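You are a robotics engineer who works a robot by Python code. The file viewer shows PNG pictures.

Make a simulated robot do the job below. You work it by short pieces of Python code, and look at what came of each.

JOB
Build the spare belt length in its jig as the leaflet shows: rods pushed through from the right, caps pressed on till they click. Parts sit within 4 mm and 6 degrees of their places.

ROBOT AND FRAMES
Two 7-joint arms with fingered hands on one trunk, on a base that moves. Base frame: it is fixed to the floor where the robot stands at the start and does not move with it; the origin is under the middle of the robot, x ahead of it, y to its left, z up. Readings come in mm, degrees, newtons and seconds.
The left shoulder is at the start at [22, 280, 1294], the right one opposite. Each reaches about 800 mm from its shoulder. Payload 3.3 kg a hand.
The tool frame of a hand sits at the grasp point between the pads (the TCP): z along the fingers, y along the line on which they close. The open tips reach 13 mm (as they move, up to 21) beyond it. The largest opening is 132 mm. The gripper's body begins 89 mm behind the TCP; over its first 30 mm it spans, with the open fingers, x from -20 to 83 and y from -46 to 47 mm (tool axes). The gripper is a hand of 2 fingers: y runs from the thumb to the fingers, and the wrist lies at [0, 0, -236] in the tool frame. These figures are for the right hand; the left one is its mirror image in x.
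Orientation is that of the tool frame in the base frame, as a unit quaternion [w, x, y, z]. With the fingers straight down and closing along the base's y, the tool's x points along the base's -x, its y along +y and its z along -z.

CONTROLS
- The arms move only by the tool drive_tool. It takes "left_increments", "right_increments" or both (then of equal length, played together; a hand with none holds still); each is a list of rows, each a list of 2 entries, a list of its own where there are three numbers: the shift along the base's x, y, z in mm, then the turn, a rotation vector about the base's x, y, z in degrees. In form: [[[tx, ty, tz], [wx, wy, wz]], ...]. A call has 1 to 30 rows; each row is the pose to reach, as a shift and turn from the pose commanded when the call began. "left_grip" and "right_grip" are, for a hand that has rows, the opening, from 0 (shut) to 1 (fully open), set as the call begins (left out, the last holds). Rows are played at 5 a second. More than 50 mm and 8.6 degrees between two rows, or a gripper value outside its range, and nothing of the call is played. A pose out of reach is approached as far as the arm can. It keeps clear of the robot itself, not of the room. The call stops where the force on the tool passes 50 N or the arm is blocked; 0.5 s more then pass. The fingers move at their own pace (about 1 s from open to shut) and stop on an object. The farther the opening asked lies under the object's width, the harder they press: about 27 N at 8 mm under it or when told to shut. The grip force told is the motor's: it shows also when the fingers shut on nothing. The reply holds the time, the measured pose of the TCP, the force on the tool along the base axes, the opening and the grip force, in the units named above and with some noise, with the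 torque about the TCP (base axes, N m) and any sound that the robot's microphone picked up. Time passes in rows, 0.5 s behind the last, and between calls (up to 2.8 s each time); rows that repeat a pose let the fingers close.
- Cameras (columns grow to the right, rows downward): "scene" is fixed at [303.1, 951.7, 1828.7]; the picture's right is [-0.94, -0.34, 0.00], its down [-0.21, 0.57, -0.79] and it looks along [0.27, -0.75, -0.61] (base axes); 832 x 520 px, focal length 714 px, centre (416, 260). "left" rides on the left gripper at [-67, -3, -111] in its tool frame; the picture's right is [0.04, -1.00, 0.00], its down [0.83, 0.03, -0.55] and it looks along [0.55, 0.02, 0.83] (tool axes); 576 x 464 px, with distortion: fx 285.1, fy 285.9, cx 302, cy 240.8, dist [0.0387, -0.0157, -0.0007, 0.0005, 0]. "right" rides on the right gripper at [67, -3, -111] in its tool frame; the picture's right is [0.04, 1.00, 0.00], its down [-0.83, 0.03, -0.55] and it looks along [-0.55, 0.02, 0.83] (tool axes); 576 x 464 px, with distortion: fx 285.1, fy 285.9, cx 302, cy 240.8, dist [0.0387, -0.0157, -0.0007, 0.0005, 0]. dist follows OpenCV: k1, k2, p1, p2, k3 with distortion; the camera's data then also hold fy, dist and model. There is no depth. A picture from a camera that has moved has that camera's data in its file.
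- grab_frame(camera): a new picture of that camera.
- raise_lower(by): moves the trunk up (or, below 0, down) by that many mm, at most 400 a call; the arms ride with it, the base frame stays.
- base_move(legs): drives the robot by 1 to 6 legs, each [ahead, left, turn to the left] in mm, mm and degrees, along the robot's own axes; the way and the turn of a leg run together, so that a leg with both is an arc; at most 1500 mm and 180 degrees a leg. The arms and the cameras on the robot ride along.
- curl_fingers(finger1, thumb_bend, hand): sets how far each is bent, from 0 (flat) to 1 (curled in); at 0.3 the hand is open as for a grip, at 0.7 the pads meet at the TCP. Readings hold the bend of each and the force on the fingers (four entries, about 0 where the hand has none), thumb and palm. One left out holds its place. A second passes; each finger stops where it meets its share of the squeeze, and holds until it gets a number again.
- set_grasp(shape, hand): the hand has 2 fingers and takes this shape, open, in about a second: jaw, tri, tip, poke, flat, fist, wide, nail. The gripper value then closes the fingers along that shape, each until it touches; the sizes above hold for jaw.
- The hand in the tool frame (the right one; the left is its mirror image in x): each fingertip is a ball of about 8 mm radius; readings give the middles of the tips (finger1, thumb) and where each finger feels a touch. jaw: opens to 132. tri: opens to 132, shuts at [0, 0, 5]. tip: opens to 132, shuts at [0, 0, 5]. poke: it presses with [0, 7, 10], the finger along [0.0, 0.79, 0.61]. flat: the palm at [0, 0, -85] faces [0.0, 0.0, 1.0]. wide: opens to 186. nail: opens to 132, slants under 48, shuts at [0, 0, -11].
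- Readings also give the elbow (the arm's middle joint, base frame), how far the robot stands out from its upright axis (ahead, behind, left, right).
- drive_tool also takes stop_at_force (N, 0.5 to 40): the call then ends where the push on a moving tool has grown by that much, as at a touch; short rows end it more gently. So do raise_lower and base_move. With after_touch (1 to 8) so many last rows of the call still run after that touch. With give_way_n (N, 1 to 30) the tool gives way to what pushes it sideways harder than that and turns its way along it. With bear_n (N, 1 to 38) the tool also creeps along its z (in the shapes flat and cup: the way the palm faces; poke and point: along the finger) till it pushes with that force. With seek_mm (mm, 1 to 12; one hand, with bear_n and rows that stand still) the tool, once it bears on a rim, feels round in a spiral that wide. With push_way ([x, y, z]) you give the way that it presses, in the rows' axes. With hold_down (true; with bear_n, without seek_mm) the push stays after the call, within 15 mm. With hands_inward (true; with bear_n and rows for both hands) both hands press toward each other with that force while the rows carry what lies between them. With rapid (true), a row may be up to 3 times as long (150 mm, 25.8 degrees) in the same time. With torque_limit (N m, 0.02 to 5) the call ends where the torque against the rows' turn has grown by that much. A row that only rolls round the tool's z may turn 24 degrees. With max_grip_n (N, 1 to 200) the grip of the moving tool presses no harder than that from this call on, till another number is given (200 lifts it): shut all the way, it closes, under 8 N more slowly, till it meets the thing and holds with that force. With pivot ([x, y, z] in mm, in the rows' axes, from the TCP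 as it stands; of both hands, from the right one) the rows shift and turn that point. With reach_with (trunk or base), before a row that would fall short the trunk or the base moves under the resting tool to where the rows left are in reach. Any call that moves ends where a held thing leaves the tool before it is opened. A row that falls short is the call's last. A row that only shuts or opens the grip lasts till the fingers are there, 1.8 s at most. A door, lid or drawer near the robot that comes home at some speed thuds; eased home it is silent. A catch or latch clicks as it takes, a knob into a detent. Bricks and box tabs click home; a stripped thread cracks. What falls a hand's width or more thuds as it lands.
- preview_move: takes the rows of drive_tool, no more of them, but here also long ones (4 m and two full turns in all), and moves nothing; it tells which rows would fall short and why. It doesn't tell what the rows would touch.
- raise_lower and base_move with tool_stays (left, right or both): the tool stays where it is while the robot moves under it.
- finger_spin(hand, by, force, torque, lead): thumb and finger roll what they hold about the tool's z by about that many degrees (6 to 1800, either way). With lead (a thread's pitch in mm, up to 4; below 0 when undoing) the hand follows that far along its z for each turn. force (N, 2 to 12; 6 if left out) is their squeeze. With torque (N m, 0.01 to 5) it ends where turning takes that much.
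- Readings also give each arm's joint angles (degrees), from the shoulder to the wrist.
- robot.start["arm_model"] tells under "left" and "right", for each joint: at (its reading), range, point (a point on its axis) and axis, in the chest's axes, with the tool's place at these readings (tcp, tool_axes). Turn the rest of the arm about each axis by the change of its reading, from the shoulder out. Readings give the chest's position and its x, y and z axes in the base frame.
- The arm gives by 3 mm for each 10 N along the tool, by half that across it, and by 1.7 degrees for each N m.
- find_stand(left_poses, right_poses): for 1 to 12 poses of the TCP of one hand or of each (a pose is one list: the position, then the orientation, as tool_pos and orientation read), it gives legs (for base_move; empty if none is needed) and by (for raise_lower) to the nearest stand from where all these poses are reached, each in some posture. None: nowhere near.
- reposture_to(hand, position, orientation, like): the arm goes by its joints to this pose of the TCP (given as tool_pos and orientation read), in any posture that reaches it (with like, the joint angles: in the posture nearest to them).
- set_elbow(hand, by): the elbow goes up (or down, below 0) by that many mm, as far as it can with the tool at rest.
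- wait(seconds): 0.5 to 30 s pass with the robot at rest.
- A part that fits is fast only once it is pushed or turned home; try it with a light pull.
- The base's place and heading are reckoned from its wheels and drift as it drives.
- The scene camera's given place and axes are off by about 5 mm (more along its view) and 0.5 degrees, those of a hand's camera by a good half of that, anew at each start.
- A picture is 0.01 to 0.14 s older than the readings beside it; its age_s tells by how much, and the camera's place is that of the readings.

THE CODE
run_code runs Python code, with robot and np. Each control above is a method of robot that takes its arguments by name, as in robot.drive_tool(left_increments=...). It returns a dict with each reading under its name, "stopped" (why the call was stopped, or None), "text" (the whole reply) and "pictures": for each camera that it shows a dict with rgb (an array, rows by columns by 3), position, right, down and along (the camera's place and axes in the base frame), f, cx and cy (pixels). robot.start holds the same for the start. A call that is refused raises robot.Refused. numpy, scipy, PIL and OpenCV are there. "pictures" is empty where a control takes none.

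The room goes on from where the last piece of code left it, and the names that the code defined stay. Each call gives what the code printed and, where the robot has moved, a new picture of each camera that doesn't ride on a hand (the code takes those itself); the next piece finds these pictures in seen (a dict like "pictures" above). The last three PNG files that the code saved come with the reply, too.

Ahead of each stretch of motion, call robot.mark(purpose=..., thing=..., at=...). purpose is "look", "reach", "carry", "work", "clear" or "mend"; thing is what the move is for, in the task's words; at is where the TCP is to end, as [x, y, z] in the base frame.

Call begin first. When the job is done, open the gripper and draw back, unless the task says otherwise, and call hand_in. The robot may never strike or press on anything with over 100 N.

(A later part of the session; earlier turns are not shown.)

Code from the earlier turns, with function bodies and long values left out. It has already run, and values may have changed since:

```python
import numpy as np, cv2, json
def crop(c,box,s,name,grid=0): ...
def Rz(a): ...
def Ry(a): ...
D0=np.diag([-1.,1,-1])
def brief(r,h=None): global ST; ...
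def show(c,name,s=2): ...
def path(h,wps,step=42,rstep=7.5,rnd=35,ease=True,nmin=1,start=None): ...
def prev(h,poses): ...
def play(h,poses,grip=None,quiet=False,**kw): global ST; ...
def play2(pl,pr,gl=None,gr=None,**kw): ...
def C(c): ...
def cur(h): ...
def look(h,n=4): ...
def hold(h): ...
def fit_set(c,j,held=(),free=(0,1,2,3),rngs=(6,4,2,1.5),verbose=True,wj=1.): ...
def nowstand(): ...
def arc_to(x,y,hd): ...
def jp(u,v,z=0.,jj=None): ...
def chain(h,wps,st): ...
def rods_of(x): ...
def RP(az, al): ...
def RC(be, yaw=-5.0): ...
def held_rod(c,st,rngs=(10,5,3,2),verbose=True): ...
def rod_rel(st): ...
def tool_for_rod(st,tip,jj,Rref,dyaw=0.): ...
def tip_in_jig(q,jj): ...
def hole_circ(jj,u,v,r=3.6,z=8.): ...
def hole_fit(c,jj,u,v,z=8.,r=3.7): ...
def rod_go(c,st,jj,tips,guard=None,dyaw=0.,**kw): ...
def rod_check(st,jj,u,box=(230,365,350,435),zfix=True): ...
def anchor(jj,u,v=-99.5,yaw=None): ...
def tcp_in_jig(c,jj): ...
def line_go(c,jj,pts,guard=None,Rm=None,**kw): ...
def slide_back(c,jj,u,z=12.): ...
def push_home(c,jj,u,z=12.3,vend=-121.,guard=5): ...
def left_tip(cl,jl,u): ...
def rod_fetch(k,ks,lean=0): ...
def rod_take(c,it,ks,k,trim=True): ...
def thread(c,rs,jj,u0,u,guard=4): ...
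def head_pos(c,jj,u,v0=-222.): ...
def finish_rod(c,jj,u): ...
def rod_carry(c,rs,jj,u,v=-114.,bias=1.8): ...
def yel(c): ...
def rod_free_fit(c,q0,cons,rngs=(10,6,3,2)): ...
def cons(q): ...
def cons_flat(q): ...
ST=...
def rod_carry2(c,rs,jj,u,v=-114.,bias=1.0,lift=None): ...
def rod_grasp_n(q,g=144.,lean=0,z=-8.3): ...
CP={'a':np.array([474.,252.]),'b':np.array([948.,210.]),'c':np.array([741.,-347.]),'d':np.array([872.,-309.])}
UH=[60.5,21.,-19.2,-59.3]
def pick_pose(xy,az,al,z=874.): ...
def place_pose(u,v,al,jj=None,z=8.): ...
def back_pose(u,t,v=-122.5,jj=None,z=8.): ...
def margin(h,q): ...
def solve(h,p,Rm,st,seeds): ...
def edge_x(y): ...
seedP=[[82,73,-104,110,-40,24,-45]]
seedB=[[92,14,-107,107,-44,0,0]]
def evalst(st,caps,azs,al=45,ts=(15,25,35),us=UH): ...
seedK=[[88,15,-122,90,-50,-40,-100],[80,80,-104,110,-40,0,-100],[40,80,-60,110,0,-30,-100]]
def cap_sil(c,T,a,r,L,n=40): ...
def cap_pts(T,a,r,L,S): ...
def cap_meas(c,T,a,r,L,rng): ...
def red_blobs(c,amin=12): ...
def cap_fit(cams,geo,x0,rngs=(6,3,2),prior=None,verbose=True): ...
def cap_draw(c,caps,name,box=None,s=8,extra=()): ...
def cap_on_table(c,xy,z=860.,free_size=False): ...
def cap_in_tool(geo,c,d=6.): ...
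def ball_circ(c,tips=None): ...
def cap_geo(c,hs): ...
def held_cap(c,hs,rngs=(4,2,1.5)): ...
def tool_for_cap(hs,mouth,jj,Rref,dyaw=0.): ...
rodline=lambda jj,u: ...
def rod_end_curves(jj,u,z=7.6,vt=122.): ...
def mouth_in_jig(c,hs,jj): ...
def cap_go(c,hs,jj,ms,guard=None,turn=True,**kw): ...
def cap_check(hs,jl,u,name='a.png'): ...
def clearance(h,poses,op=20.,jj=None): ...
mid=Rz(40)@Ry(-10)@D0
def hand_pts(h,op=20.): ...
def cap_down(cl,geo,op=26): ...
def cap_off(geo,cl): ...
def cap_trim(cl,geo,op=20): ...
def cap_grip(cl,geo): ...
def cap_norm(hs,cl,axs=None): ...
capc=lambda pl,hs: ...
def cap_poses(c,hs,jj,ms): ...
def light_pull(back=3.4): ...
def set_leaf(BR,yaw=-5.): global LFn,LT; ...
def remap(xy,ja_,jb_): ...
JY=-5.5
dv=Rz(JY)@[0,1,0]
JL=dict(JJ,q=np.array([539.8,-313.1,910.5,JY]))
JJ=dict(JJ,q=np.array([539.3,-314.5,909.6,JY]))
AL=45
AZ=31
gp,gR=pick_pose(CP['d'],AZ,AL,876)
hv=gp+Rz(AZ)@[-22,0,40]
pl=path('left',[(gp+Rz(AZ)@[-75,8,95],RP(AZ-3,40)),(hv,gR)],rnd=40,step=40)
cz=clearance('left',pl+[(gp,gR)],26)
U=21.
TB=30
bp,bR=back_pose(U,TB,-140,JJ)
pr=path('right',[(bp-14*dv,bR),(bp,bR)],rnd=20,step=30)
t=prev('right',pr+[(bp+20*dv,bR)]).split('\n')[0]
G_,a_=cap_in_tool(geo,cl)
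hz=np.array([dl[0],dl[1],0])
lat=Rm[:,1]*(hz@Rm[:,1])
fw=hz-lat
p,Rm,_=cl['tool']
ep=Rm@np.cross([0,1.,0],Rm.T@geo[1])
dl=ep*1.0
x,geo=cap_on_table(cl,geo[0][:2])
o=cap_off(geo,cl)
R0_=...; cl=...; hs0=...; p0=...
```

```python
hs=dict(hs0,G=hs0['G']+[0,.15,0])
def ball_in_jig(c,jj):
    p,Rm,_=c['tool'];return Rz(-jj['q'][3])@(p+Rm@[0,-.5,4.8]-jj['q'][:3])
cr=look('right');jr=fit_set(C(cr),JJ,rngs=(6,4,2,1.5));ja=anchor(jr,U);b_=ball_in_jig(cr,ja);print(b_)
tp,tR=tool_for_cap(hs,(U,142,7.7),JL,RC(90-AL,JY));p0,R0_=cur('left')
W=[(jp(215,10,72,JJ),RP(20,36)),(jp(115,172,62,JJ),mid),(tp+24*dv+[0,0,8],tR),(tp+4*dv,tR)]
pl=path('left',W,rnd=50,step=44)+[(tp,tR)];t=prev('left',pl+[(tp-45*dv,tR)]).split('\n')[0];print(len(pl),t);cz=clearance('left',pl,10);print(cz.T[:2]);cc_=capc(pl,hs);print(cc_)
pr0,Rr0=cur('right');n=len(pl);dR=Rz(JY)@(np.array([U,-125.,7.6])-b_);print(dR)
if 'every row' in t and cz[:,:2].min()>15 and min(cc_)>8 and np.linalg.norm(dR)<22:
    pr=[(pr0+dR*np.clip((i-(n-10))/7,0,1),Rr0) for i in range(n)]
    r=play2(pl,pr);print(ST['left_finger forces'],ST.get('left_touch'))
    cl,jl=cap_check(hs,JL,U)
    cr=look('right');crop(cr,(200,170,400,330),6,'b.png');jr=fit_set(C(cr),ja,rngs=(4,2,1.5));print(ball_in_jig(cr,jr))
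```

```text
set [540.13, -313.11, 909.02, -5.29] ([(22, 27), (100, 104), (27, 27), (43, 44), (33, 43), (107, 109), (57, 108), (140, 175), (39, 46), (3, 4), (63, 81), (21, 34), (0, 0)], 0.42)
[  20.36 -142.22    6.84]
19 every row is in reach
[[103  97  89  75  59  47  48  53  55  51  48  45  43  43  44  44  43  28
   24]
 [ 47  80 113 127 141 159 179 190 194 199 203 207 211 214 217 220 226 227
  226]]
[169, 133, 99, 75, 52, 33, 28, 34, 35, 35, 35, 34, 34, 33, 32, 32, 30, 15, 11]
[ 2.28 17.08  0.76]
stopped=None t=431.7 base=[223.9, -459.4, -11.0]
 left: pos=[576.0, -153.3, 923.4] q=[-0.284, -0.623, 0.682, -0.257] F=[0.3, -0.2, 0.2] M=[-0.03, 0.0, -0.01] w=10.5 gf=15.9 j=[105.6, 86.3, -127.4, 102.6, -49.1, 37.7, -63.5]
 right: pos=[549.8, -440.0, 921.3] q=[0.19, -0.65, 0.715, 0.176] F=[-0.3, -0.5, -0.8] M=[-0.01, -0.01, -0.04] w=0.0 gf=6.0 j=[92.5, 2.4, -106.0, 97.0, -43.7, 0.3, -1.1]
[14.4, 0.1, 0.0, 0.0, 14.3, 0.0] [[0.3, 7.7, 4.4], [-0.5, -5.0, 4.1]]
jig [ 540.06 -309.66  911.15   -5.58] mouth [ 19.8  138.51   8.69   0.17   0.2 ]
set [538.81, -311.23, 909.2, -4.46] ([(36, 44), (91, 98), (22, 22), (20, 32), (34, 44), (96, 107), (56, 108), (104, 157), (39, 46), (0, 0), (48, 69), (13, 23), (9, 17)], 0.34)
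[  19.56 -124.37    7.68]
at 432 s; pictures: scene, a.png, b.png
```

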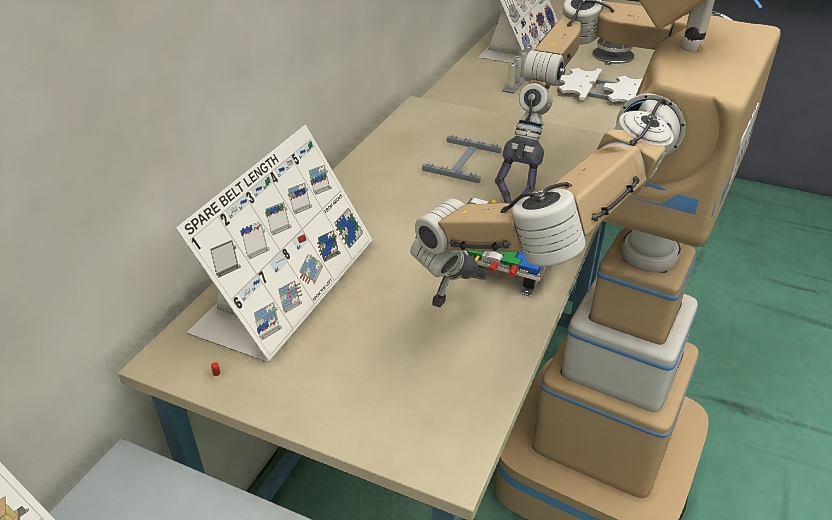

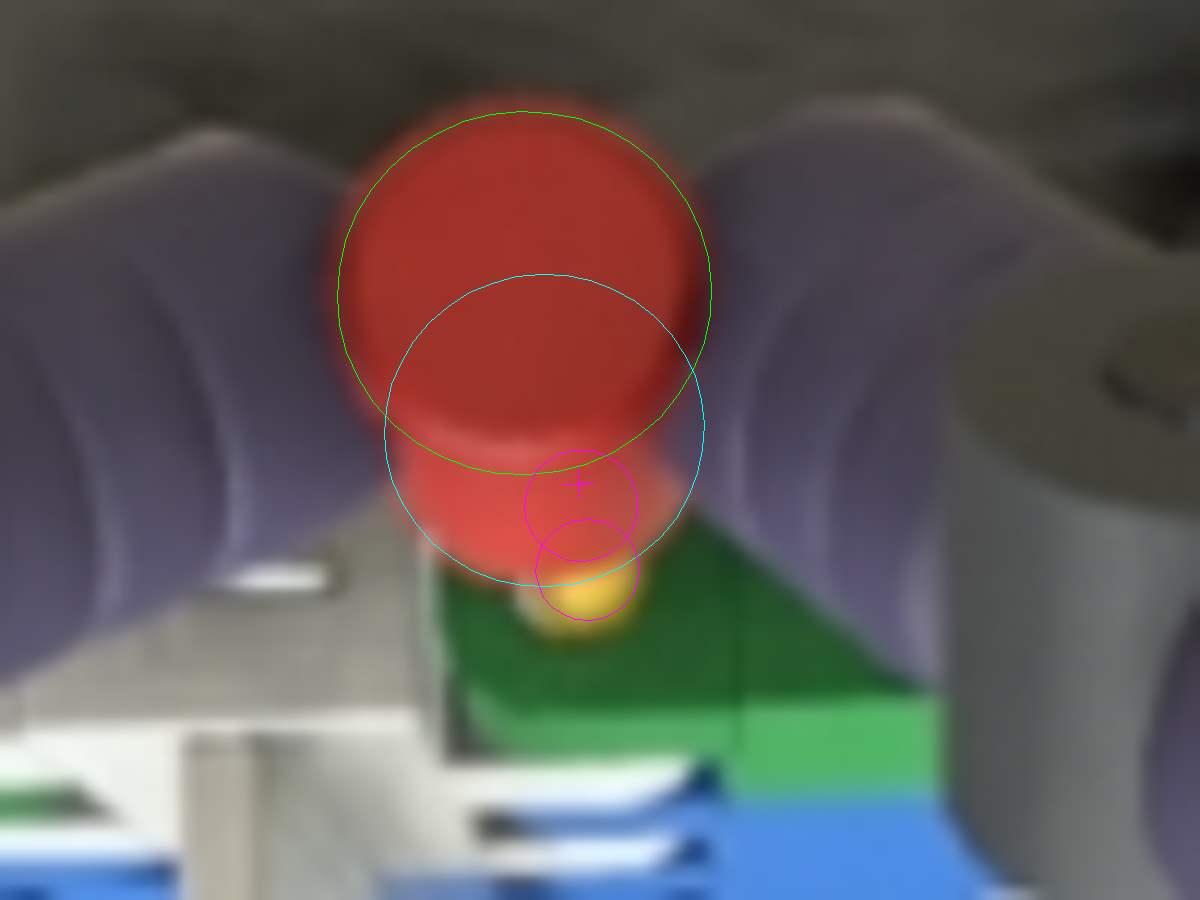

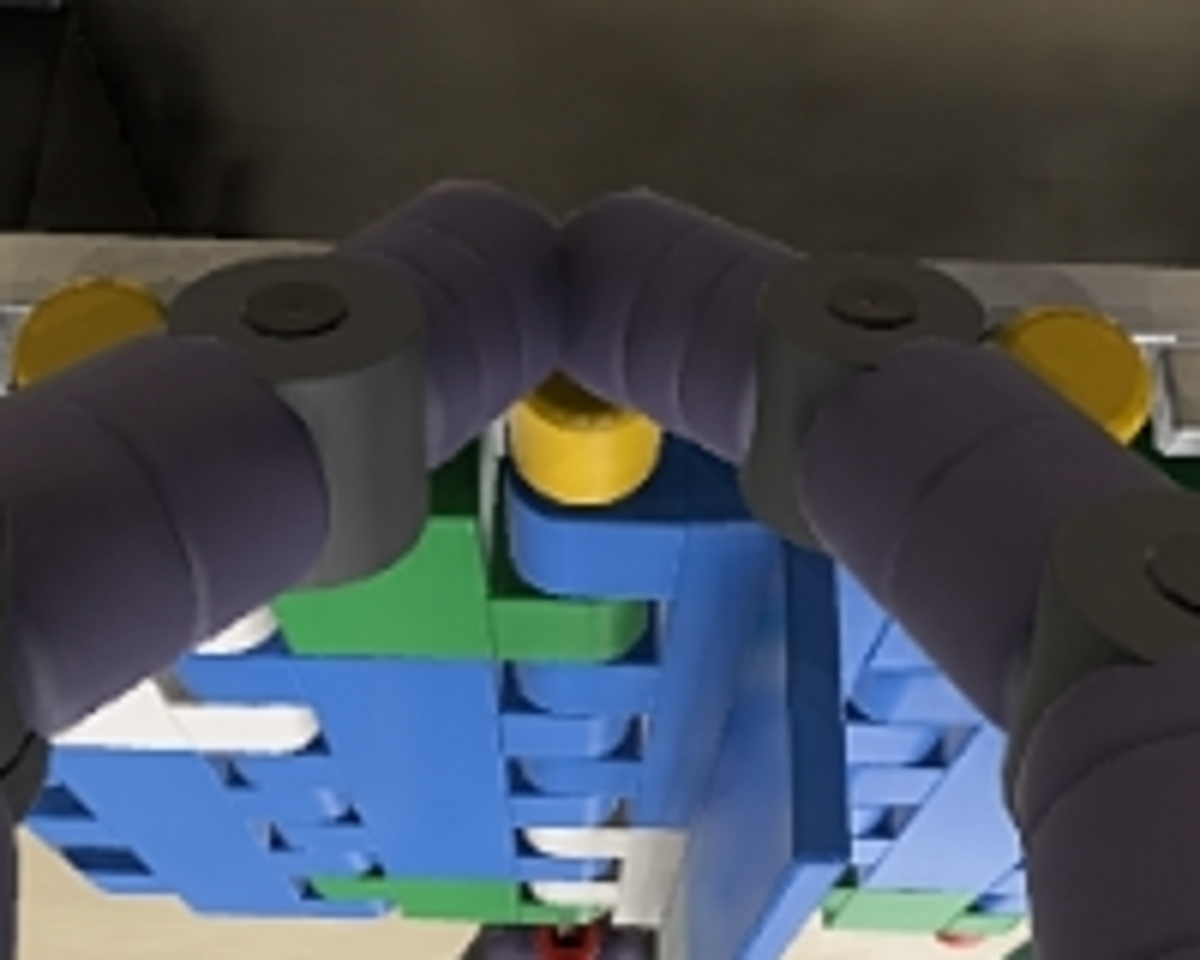

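```python
ja=anchor(jl,U,v=110)
robot.mark(purpose='work',thing='red cap',at=tool_for_cap(hs,(U,101,7.7),jl,RC(90-AL,JY))[0].tolist())
pl=cap_poses(cl,hs,ja,[(19.9,135,8.5),(20.1,129.5,8.2),(20.2,126.5,8.1),(20.2,125,8.1)]);pr0,Rr0=cur('right')
r=play2(pl,[(pr0+dv*d,Rr0) for d in (.9,1.7,2.3,2.6)])
cl,jl=cap_check(hs,ja,U)
```

```text
stopped=None t=433.0 base=[223.9, -459.4, -11.0]
 left: pos=[573.3, -168.4, 920.7] q=[-0.284, -0.623, 0.682, -0.257] F=[0.7, -0.3, -0.4] M=[0.03, 0.02, -0.05] w=10.5 gf=16.2 j=[104.4, 85.7, -127.1, 105.1, -46.5, 35.7, -60.6]
 right: pos=[549.1, -439.9, 921.9] q=[0.19, -0.65, 0.715, 0.176] F=[-0.2, -2.9, -0.5] M=[-0.04, 0.05, -0.01] w=0.0 gf=3.1 j=[92.4, 2.2, -106.0, 96.8, -43.8, 0.3, -1.1]
jig [ 540.58 -302.19  910.18   -5.69] mouth [ 19.12 118.03   6.34   0.32   0.03]
at 433 s; pictures: scene, a.png
```

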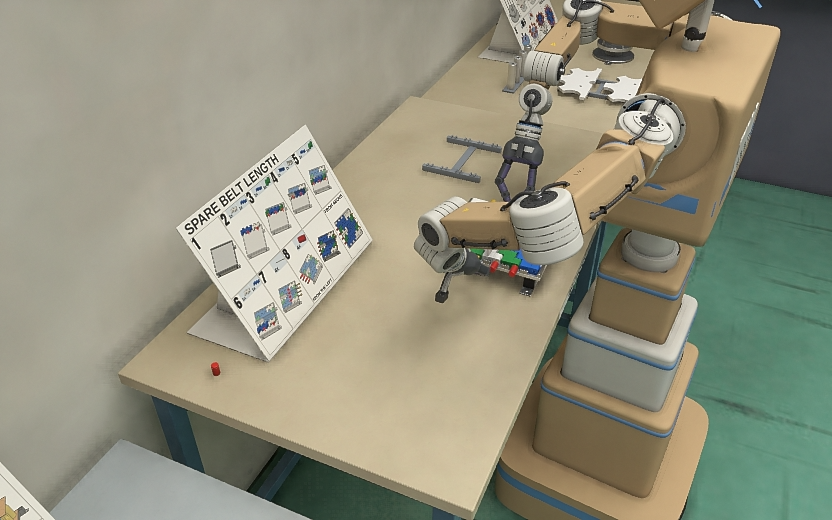

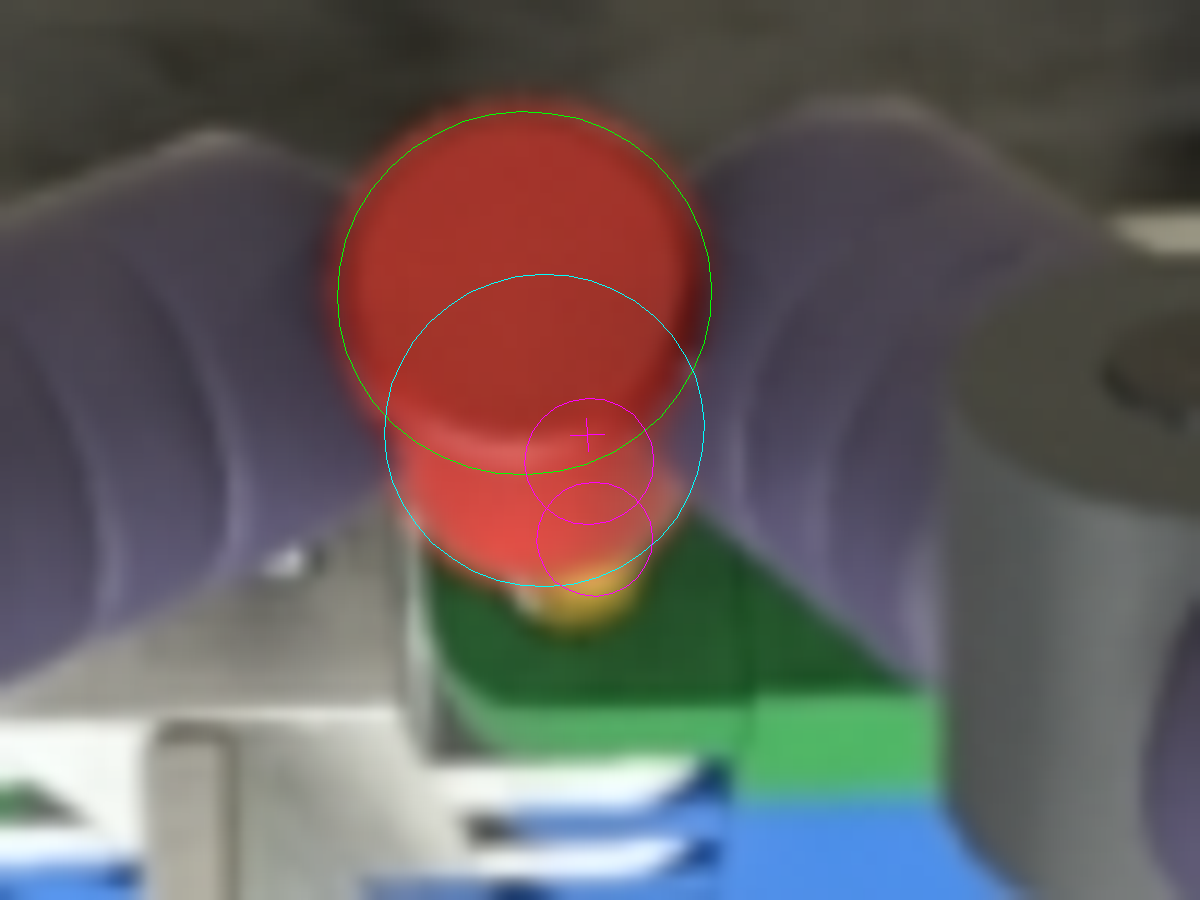

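```python
cc=C(cl)
for y in (-309.7,-311.5,-313.):
    jt=fit_set(cc,dict(JL,q=np.array([539.9,y,910.7,JY])),free=(0,2),rngs=(4,2,1.5));print(mouth_in_jig(cl,hs,jt))
jt=fit_set(cc,dict(JL,q=np.array([539.9,-311.5,910.7,JY])),free=(0,2),rngs=(4,2,1.5))
ex=sum([rod_end_curves(jt,u) for u in UH],[])+[np.array([jp(u+a,105.8,b,jt) for a,b in ((-7.5,0),(-7.5,8.5),(7.5,8.5),(7.5,0))]) for u in (-80,-40,0,40,80)]+[np.array([jp(u,99.8,16,jt) for u in (-90,90)])]
cap_draw(cc,[cap_geo(cl,hs)],'a.png',box=(60,170,540,300),s=3,extra=ex)
cap_draw(cc,[cap_geo(cl,hs)],'b.png',box=(255,195,355,270),s=12,extra=ex)
cr=look('right');crop(cr,(255,300,335,345),14,'c.png')
```

```text
set [539.59, -309.7, 909.28, -5.5] ([(17, 34), (0, 7), (20, 34), (27, 43), (24, 35), (44, 96), (63, 84), (43, 126), (5, 7), (18, 37), (30, 44), (7, 21), (8, 8)], 0.39)
[ 19.78 125.54   7.24   0.12   0.03]
set [539.38, -311.5, 909.74, -5.5] ([(15, 33), (2, 11), (22, 34), (28, 43), (19, 36), (45, 98), (55, 87), (48, 126), (4, 5), (19, 38), (32, 45), (6, 20), (8, 8)], 0.62)
[ 19.81 127.35   6.78   0.12   0.03]
set [539.24, -313.0, 911.03, -5.5] ([(5, 30), (3, 13), (23, 34), (29, 43), (22, 36), (43, 100), (47, 90), (46, 125), (3, 5), (21, 40), (27, 45), (4, 16), (9, 9)], 0.5)
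[ 19.81 128.85   5.49   0.12   0.03]
set [539.38, -311.5, 909.74, -5.5] ([(15, 33), (2, 11), (22, 34), (28, 43), (19, 36), (45, 98), (55, 87), (48, 126), (4, 5), (19, 38), (32, 45), (6, 20), (8, 8)], 0.62)
at 433 s; pictures: a.png, b.png, c.png
```

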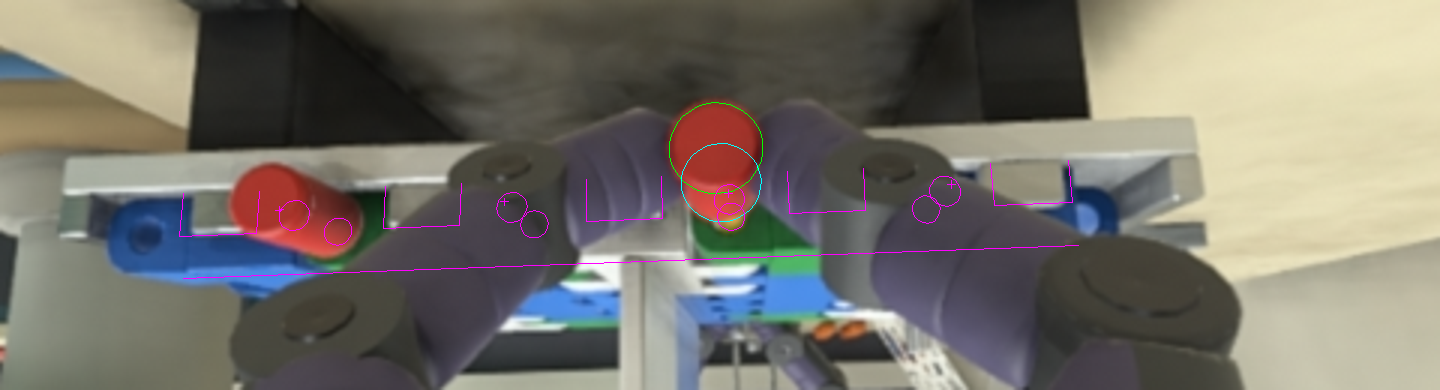

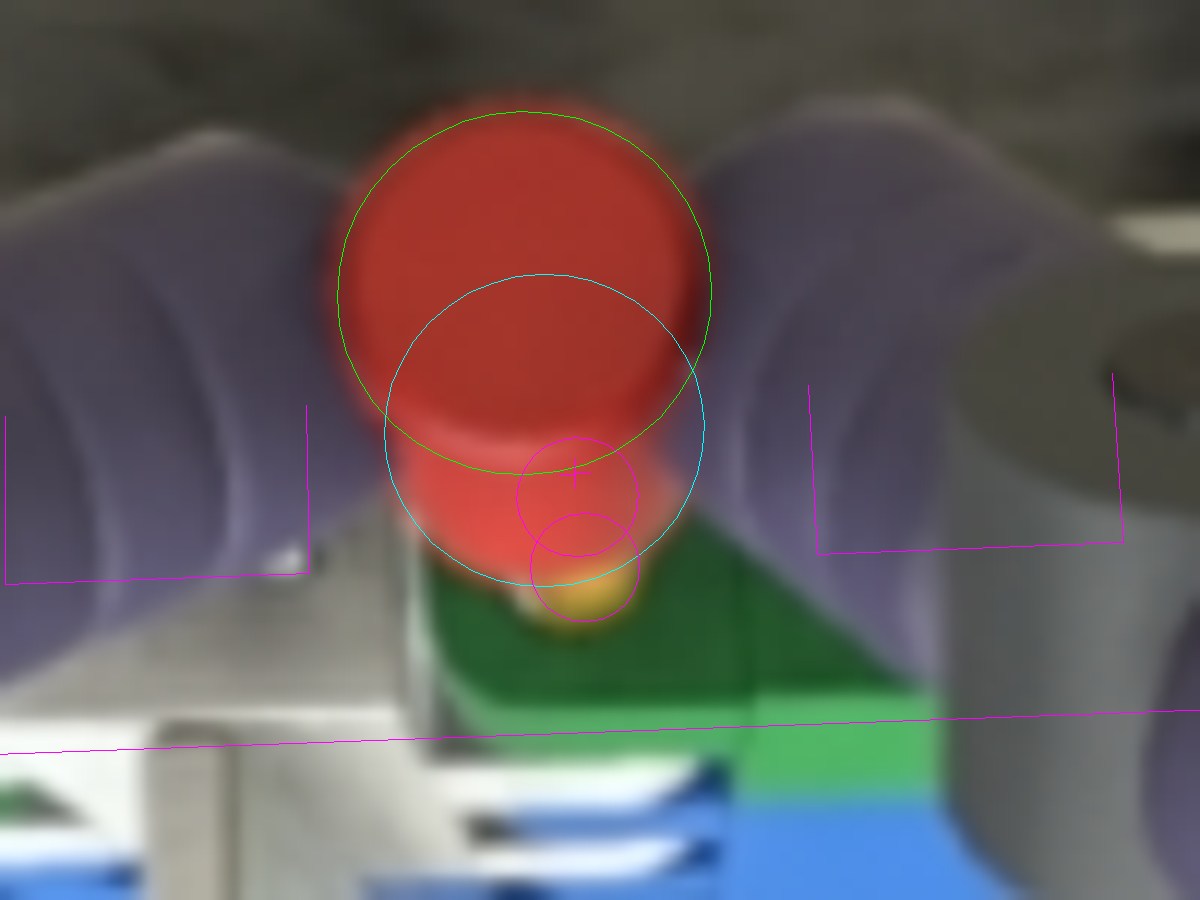

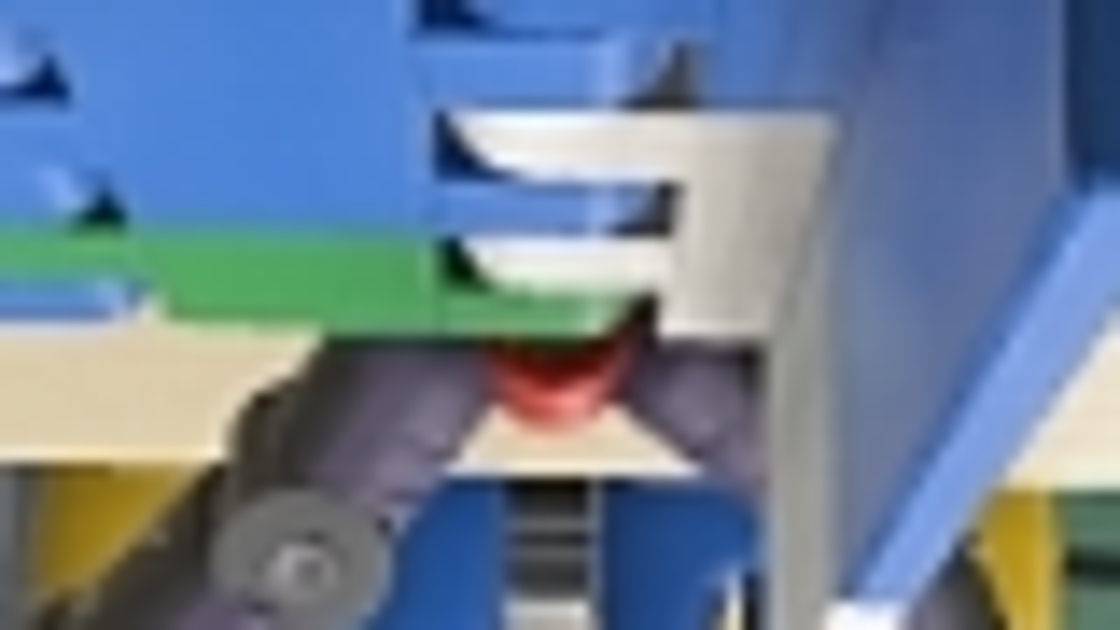

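```python
def cap_check2(hs,jl,u,name='a.png'):
    c=look('left');cc=C(c);jl=fit_set(cc,jl,free=(0,2),rngs=(4,2,1.5),verbose=False);print('jig',np.round(jl['q'],2),'mouth',mouth_in_jig(c,hs,jl))
    ex=rod_end_curves(jl,u)+[np.array([jp(uu+a,105.8,b,jl) for a,b in ((-7.5,0),(-7.5,8.5),(7.5,8.5),(7.5,0))]) for uu in (-80,-40,0,40,80)]+[np.array([jp(uu,99.8,15,jl) for uu in (-90,90)])]
    cap_draw(cc,[cap_geo(c,hs)],name,box=(255,195,355,270),s=12,extra=ex);return c,jl
jt['q'][1]=-311.;jt['q'][2]=909.6
r=cap_go(cl,hs,jt,[(20.3,125,7.2),(20.6,123,7.3),(20.6,121.5,7.3)],guard=3,turn=False)
cl,jl=cap_check2(hs,jt,U)
```

```text
stopped=None t=433.9 base=[223.9, -459.4, -11.0]
 left: pos=[573.4, -172.3, 922.7] q=[-0.284, -0.623, 0.682, -0.257] F=[-0.1, 0.2, -0.9] M=[0.01, 0.0, 0.03] w=10.5 gf=16.0 j=[104.2, 85.6, -126.8, 106.0, -46.0, 35.1, -59.7]
  right F [-0.4, -2.7, 0.3] [549.2, -439.8, 922.0] left fingers [14.3, 0.0, 0.0, 0.1, 14.2, 0.0] [[0.1, 7.9, 3.7], [0.0, -4.2, 3.2]]
jig [ 540.44 -311.    909.69   -5.5 ] mouth [ 19.99 121.37   8.21   0.18   0.11]
at 434 s; pictures: scene, a.png
```

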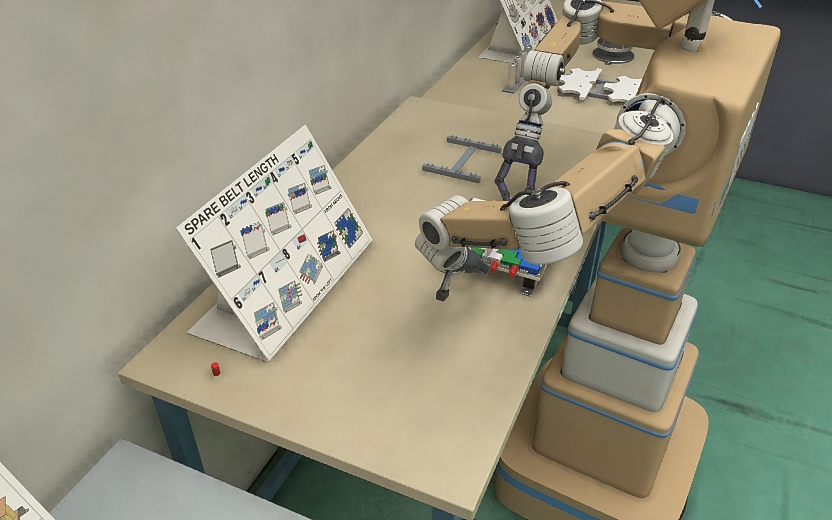

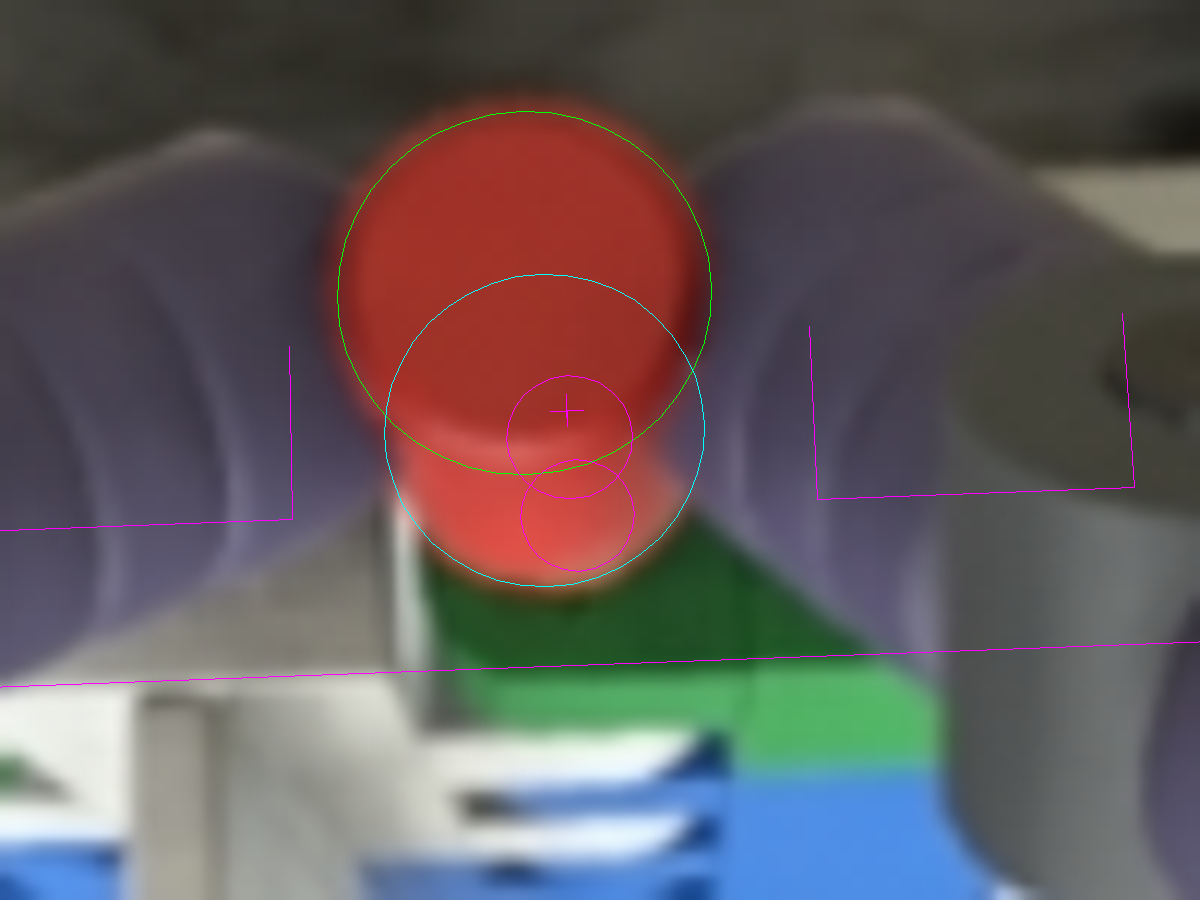

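```python
r=cap_go(cl,hs,jl,[(20.4,120,8.1),(20.6,118,8.05)]+[(20.7,v,8.) for v in (115,111,107,104.5,103,101.5,100.3,99.3,98.5)],guard=6,turn=False)
cl,jl=cap_check2(hs,jl,U)
```

```text
stopped=None t=436.6 base=[223.9, -459.4, -11.0]
 left: pos=[573.6, -193.9, 922.5] q=[-0.284, -0.623, 0.682, -0.257] F=[0.6, 4.0, 0.2] M=[0.01, -0.03, 0.0] w=10.4 gf=16.7 j=[102.5, 83.9, -126.1, 109.6, -42.3, 31.8, -55.0]
  !! heard: snap
  right F [-0.3, -4.1, -0.2] [549.0, -440.4, 921.9] left fingers [14.8, 0.0, 0.0, 0.1, 14.6, 0.0] [[0.3, 7.7, 3.9], [-0.4, -5.1, 3.4]]
jig [ 541.26 -311.    910.39   -5.5 ] mouth [21.11 98.34  7.74  0.26  0.12]
at 437 s; pictures: scene, a.png
```

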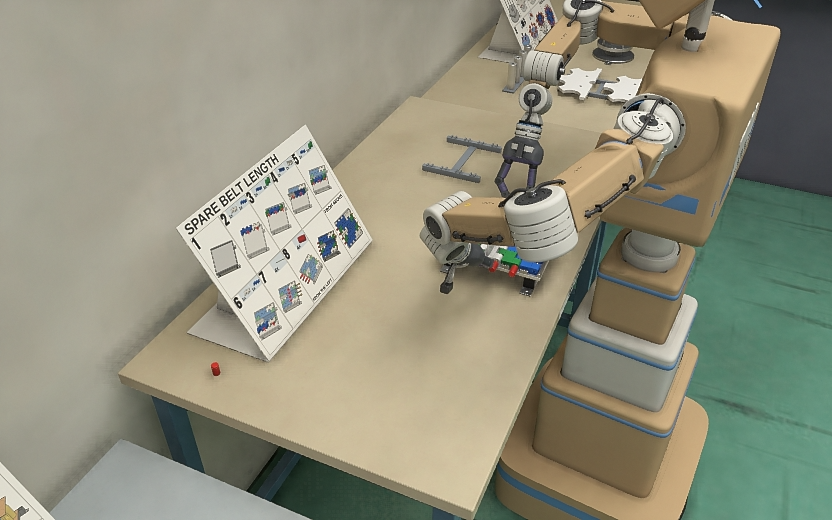

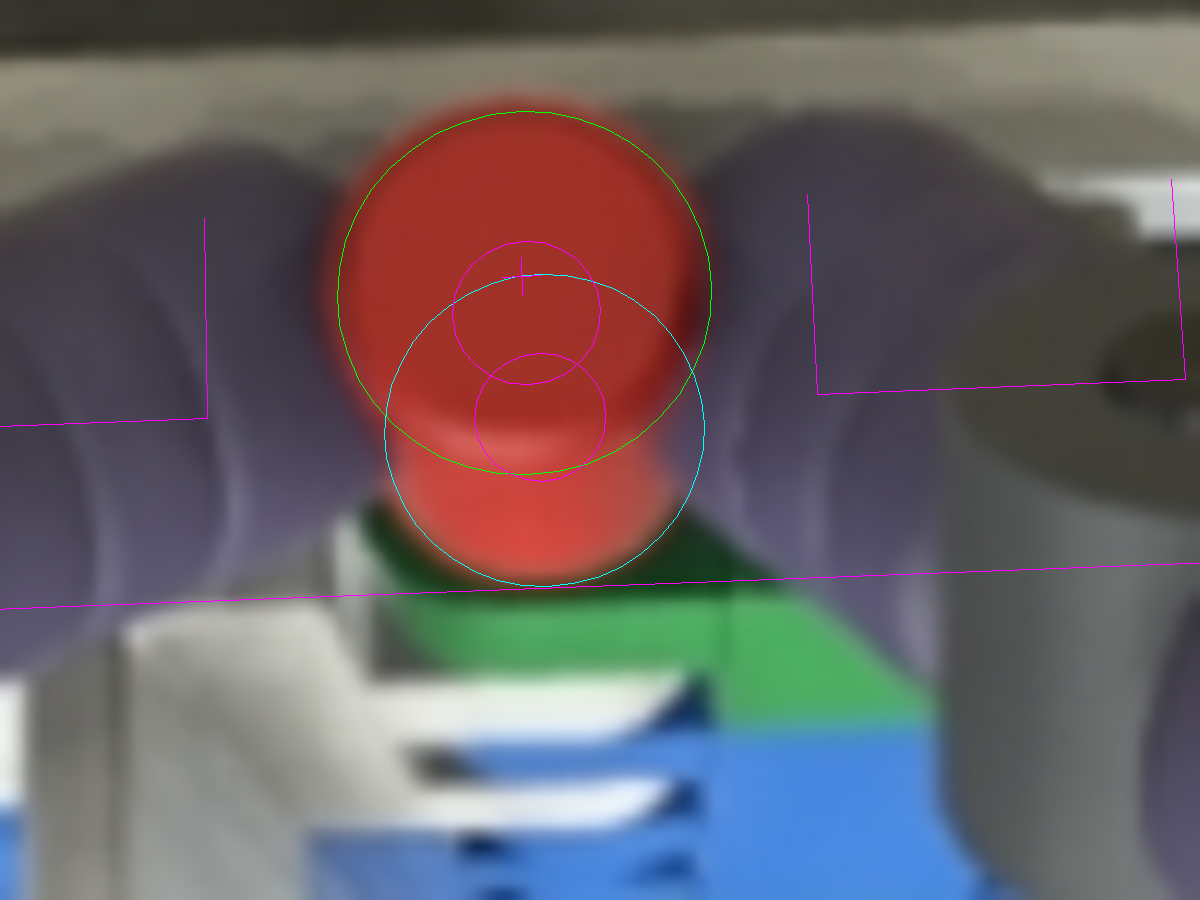

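```python
r=light_pull(2.6)
cl,jl=cap_check2(hs,jl,U)
```

```text
stopped=None t=437.8 base=[223.9, -459.4, -11.0]
 left: pos=[573.6, -193.0, 922.9] q=[-0.284, -0.623, 0.682, -0.257] F=[0.4, 0.3, -0.8] M=[-0.02, -0.01, -0.01] w=10.2 gf=16.3 j=[102.6, 84.1, -126.0, 109.3, -42.6, 32.1, -55.4]
mean [0.15, 0.36, -0.7] [0.39, -1.92, 0.18]
stopped=stopped in row 3 (left hand): the force on the tool changed by as much as was asked; the commanded pose now lies on the row's line, as far along as the tool got t=439.0 base=[223.9, -459.4, -11.0]
 left: pos=[573.8, -192.6, 923.1] q=[-0.284, -0.622, 0.683, -0.257] F=[-0.9, -1.7, -1.2] M=[0.0, 0.0, -0.02] w=10.3 gf=15.8 j=[102.6, 84.1, -126.0, 109.2, -42.7, 32.2, -55.5]
[0.1, -1.8, 0.1] [13.8, 0.0, 0.0, 0.0, 13.3, 0.1]
jig [ 539.3  -311.    911.49   -5.5 ] mouth [ 21.1  101.9    8.35   0.19   0.08]
at 439 s; pictures: scene, a.png
```

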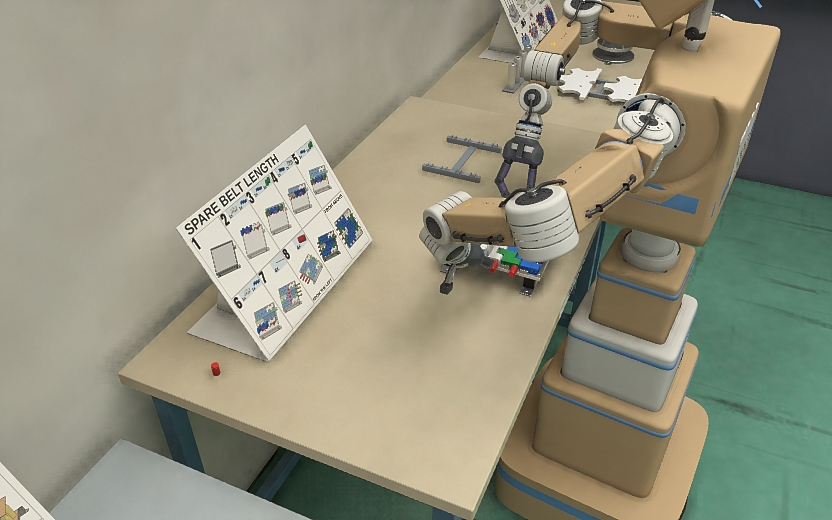

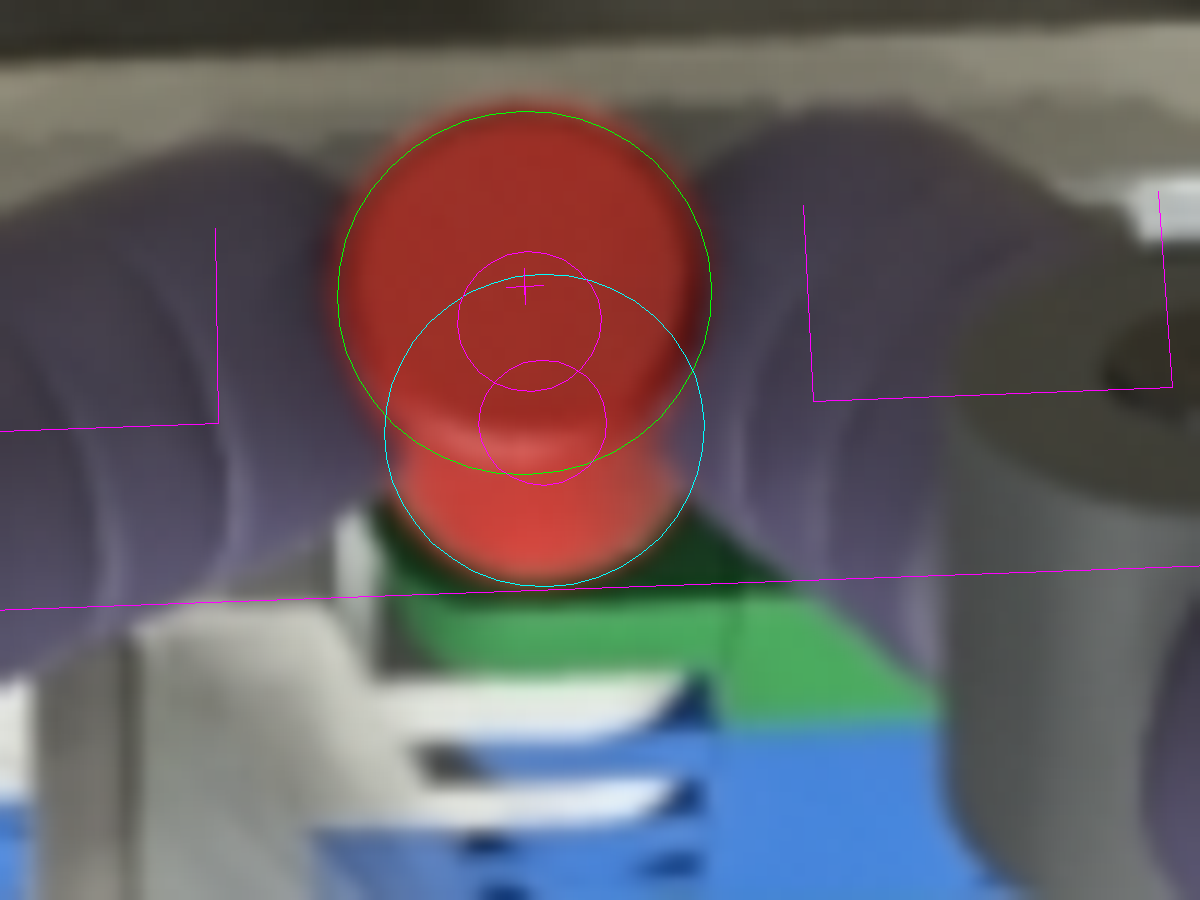

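```python
CP['b']=np.array([951.9,203.4]);U=60.5
for al in (45,38):print(al,[(az,int(clearance('left',[pick_pose(CP['b'],az,al,876)],24)[0,1])) for az in (5,0,-6,-12,-18,-24,-30)])
dz=nowstand()[3]
for S in [(250,-160,-12,dz),(254,-120,-12,dz),(254,-120,-5,dz),(258,-80,-12,dz),(258,-80,-5,dz),(260,-50,-8,dz)]:
    print(S,[(az,round(m),None if q is None else int(q[6])) for az in (-6,-12,-18,-24) for m,q in [solve('left',*pick_pose(CP['b'],az,45,876),S,seedK)]],[round(solve('left',*place_pose(U,v,45),S,seedP)[0]) for v in (114,170)],[round(solve('right',*back_pose(U,t),S,seedB)[0]) for t in (0,15,30)])
```

```text
45 [(5, 2), (0, 1), (-6, 3), (-12, 6), (-18, 11), (-24, 16), (-30, 22)]
38 [(5, 4), (0, 3), (-6, 4), (-12, 6), (-18, 10), (-24, 15), (-30, 20)]
(250, -160, -12, -49.09999999999991) [(-6, 17, -155), (-12, 17, -155), (-18, 10, -154), (-24, 11, -158)] [42, 38] [21, 28, 29]
(254, -120, -12, -49.09999999999991) [(-6, 16, -155), (-12, 18, -154), (-18, 11, -153), (-24, 10, -157)] [44, 40] [21, 26, 27]
(254, -120, -5, -49.09999999999991) [(-6, 16, -144), (-12, 18, -154), (-18, 17, -154), (-24, 11, -161)] [34, 44] [19, 26, 28]
(258, -80, -12, -49.09999999999991) [(-6, 18, -153), (-12, 17, -155), (-18, 16, -155), (-24, 10, -155)] [36, 44] [21, 24, 25]
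(258, -80, -5, -49.09999999999991) [(-6, 17, -155), (-12, 17, -155), (-18, 18, -154), (-24, 10, -162)] [27, 37] [18, 24, 26]
(260, -50, -8, -49.09999999999991) [(-6, 20, -151), (-12, 16, -144), (-18, 18, -154), (-24, 16, -156)] [25, 36] [19, 23, 24]
at 439 s; pictures: none, as the robot has not moved
```

```python
S6=(255,-105,-7,dz);AZ=-20
gp,gR=pick_pose(CP['b'],AZ,45,876);tp,tR=place_pose(U,160,45)
upP=jp(70,185,85,JJ);upR=Rz(25)@Ry(-18)@D0
n_=nowstand();A_=Rz(S6[2]-n_[2]);after=A_@(upP-[n_[0],n_[1],0])+[S6[0],S6[1],0];print(after)
print(chain('left',[(after,A_@upR),(gp+Rz(AZ)@[-75,0,90],gR),(gp,gR),(gp+Rz(AZ)@[-75,0,80],gR),(jp(150,330,50,JJ),mid),(tp,tR),(tp-55*dv,tR)],S6))
print(chain('right',[back_pose(U,30,-150),back_pose(U,30,-120)],S6))
for f in (0,.25,.5,.75,1):
    S=tuple(np.array(n_)*(1-f)+np.array(S6)*f);print(f,round(solve('right',*back_pose(U,30,-150),S,seedB)[0]),end='; ')
print(arc_to(*S6[:3]))
```

```text
[634.34 244.65 994.6 ]
every row is in reach
every row is in reach
0 22; 0.25 37; 0.5 33; 0.75 30; 1 25; [-24.7, 355.0, 4.0]
at 439 s; pictures: scene
```

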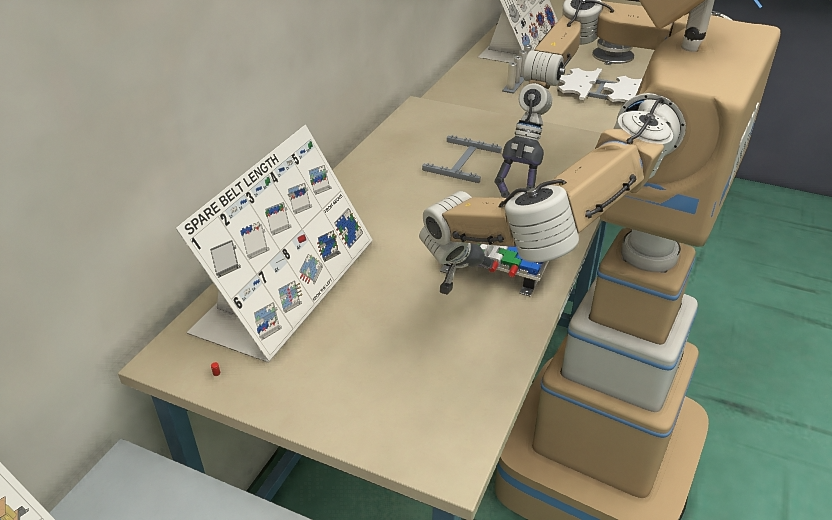

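```python
robot.mark(purpose='clear',thing='red cap',at=upP.tolist())
r=play('left',hold('left'),grip=19/132);print(ST['left_finger forces'],ST['left_fingertips'])
p0,R0_=cur('left');pr0,Rr0=cur('right');du_=Rz(JY)@[1,0,0]
pl=path('left',[(p0+28*dv+[0,0,18],R0_),(upP,upR)],rnd=25,step=40);cz=clearance('left',pl,20);print(len(pl),cz.T[0],prev('left',pl).split('\n')[0])
pr=path('right',[(pr0-dv*22,Rr0),(pr0-dv*36+du_*39.5,Rr0)],rnd=14,step=10)
ft=ST['left_fingertips']
if cz[:,0].min()>0 and ft[0][1]-ft[1][1]>32:
    r=play2(pl,pr)
    cl=look('left');show(cl,'a.png',1.5)
    robot.mark(purpose='reach',thing='red cap',at=gp.tolist())
    r=robot.base_move(legs=[arc_to(*S6[:3])],tool_stays='right');brief(r)
    cl=look('left');show(cl,'b.png',1.5);cr=look('right');show(cr,'c.png',1.5)
```

```text
stopped=None t=440.2 base=[223.9, -459.4, -11.0]
 left: pos=[574.7, -192.8, 922.4] q=[-0.284, -0.623, 0.681, -0.258] F=[0.9, 1.3, 0.5] M=[0.01, -0.02, -0.01] w=19.7 gf=0.2 j=[102.6, 84.2, -125.9, 109.2, -42.8, 32.3, -55.5]
[0.0, 0.1, 0.0, 0.0, 0.1, 0.1] [[-0.4, 16.9, 5.8], [0.2, -18.2, 4.0]]
14 [ 4 20 24 28 33 37 42 46 51 55 60 64 69 71] every row is in reach
stopped=None t=444.0 base=[223.9, -459.4, -11.0]
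 left: pos=[627.8, -136.8, 994.0] q=[0.152, -0.212, 0.965, 0.031] F=[0.1, -0.2, 0.2] M=[0.03, -0.01, -0.03] w=20.4 gf=0.0 j=[128.8, 57.4, -126.5, 136.0, -79.5, -6.1, -70.8]
 right: pos=[585.0, -478.4, 920.6] q=[0.19, -0.649, 0.715, 0.176] F=[0.0, -0.6, -0.3] M=[0.03, 0.02, -0.03] w=0.0 gf=6.5 j=[92.8, 7.1, -107.1, 91.8, -43.2, 6.6, -8.7]
stopped=None t=451.7 base=[251.1, -98.4, -7.5]
 left: pos=[643.0, 245.3, 995.7] q=[0.151, -0.239, 0.958, 0.036] F=[-0.2, -0.4, -0.6] M=[0.01, -0.05, -0.01] w=20.4 gf=0.0 j=[128.3, 57.5, -126.7, 135.7, -79.2, -6.5, -71.1]
 right: pos=[583.3, -478.5, 921.1] q=[0.193, -0.644, 0.72, 0.174] F=[0.0, -0.5, -1.1] M=[0.01, -0.03, -0.02] w=0.0 gf=5.7 j=[102.5, 62.3, -120.9, 95.1, -52.1, 28.9, -54.5]
at 452 s; pictures: scene, a.png, b.png, c.png
```

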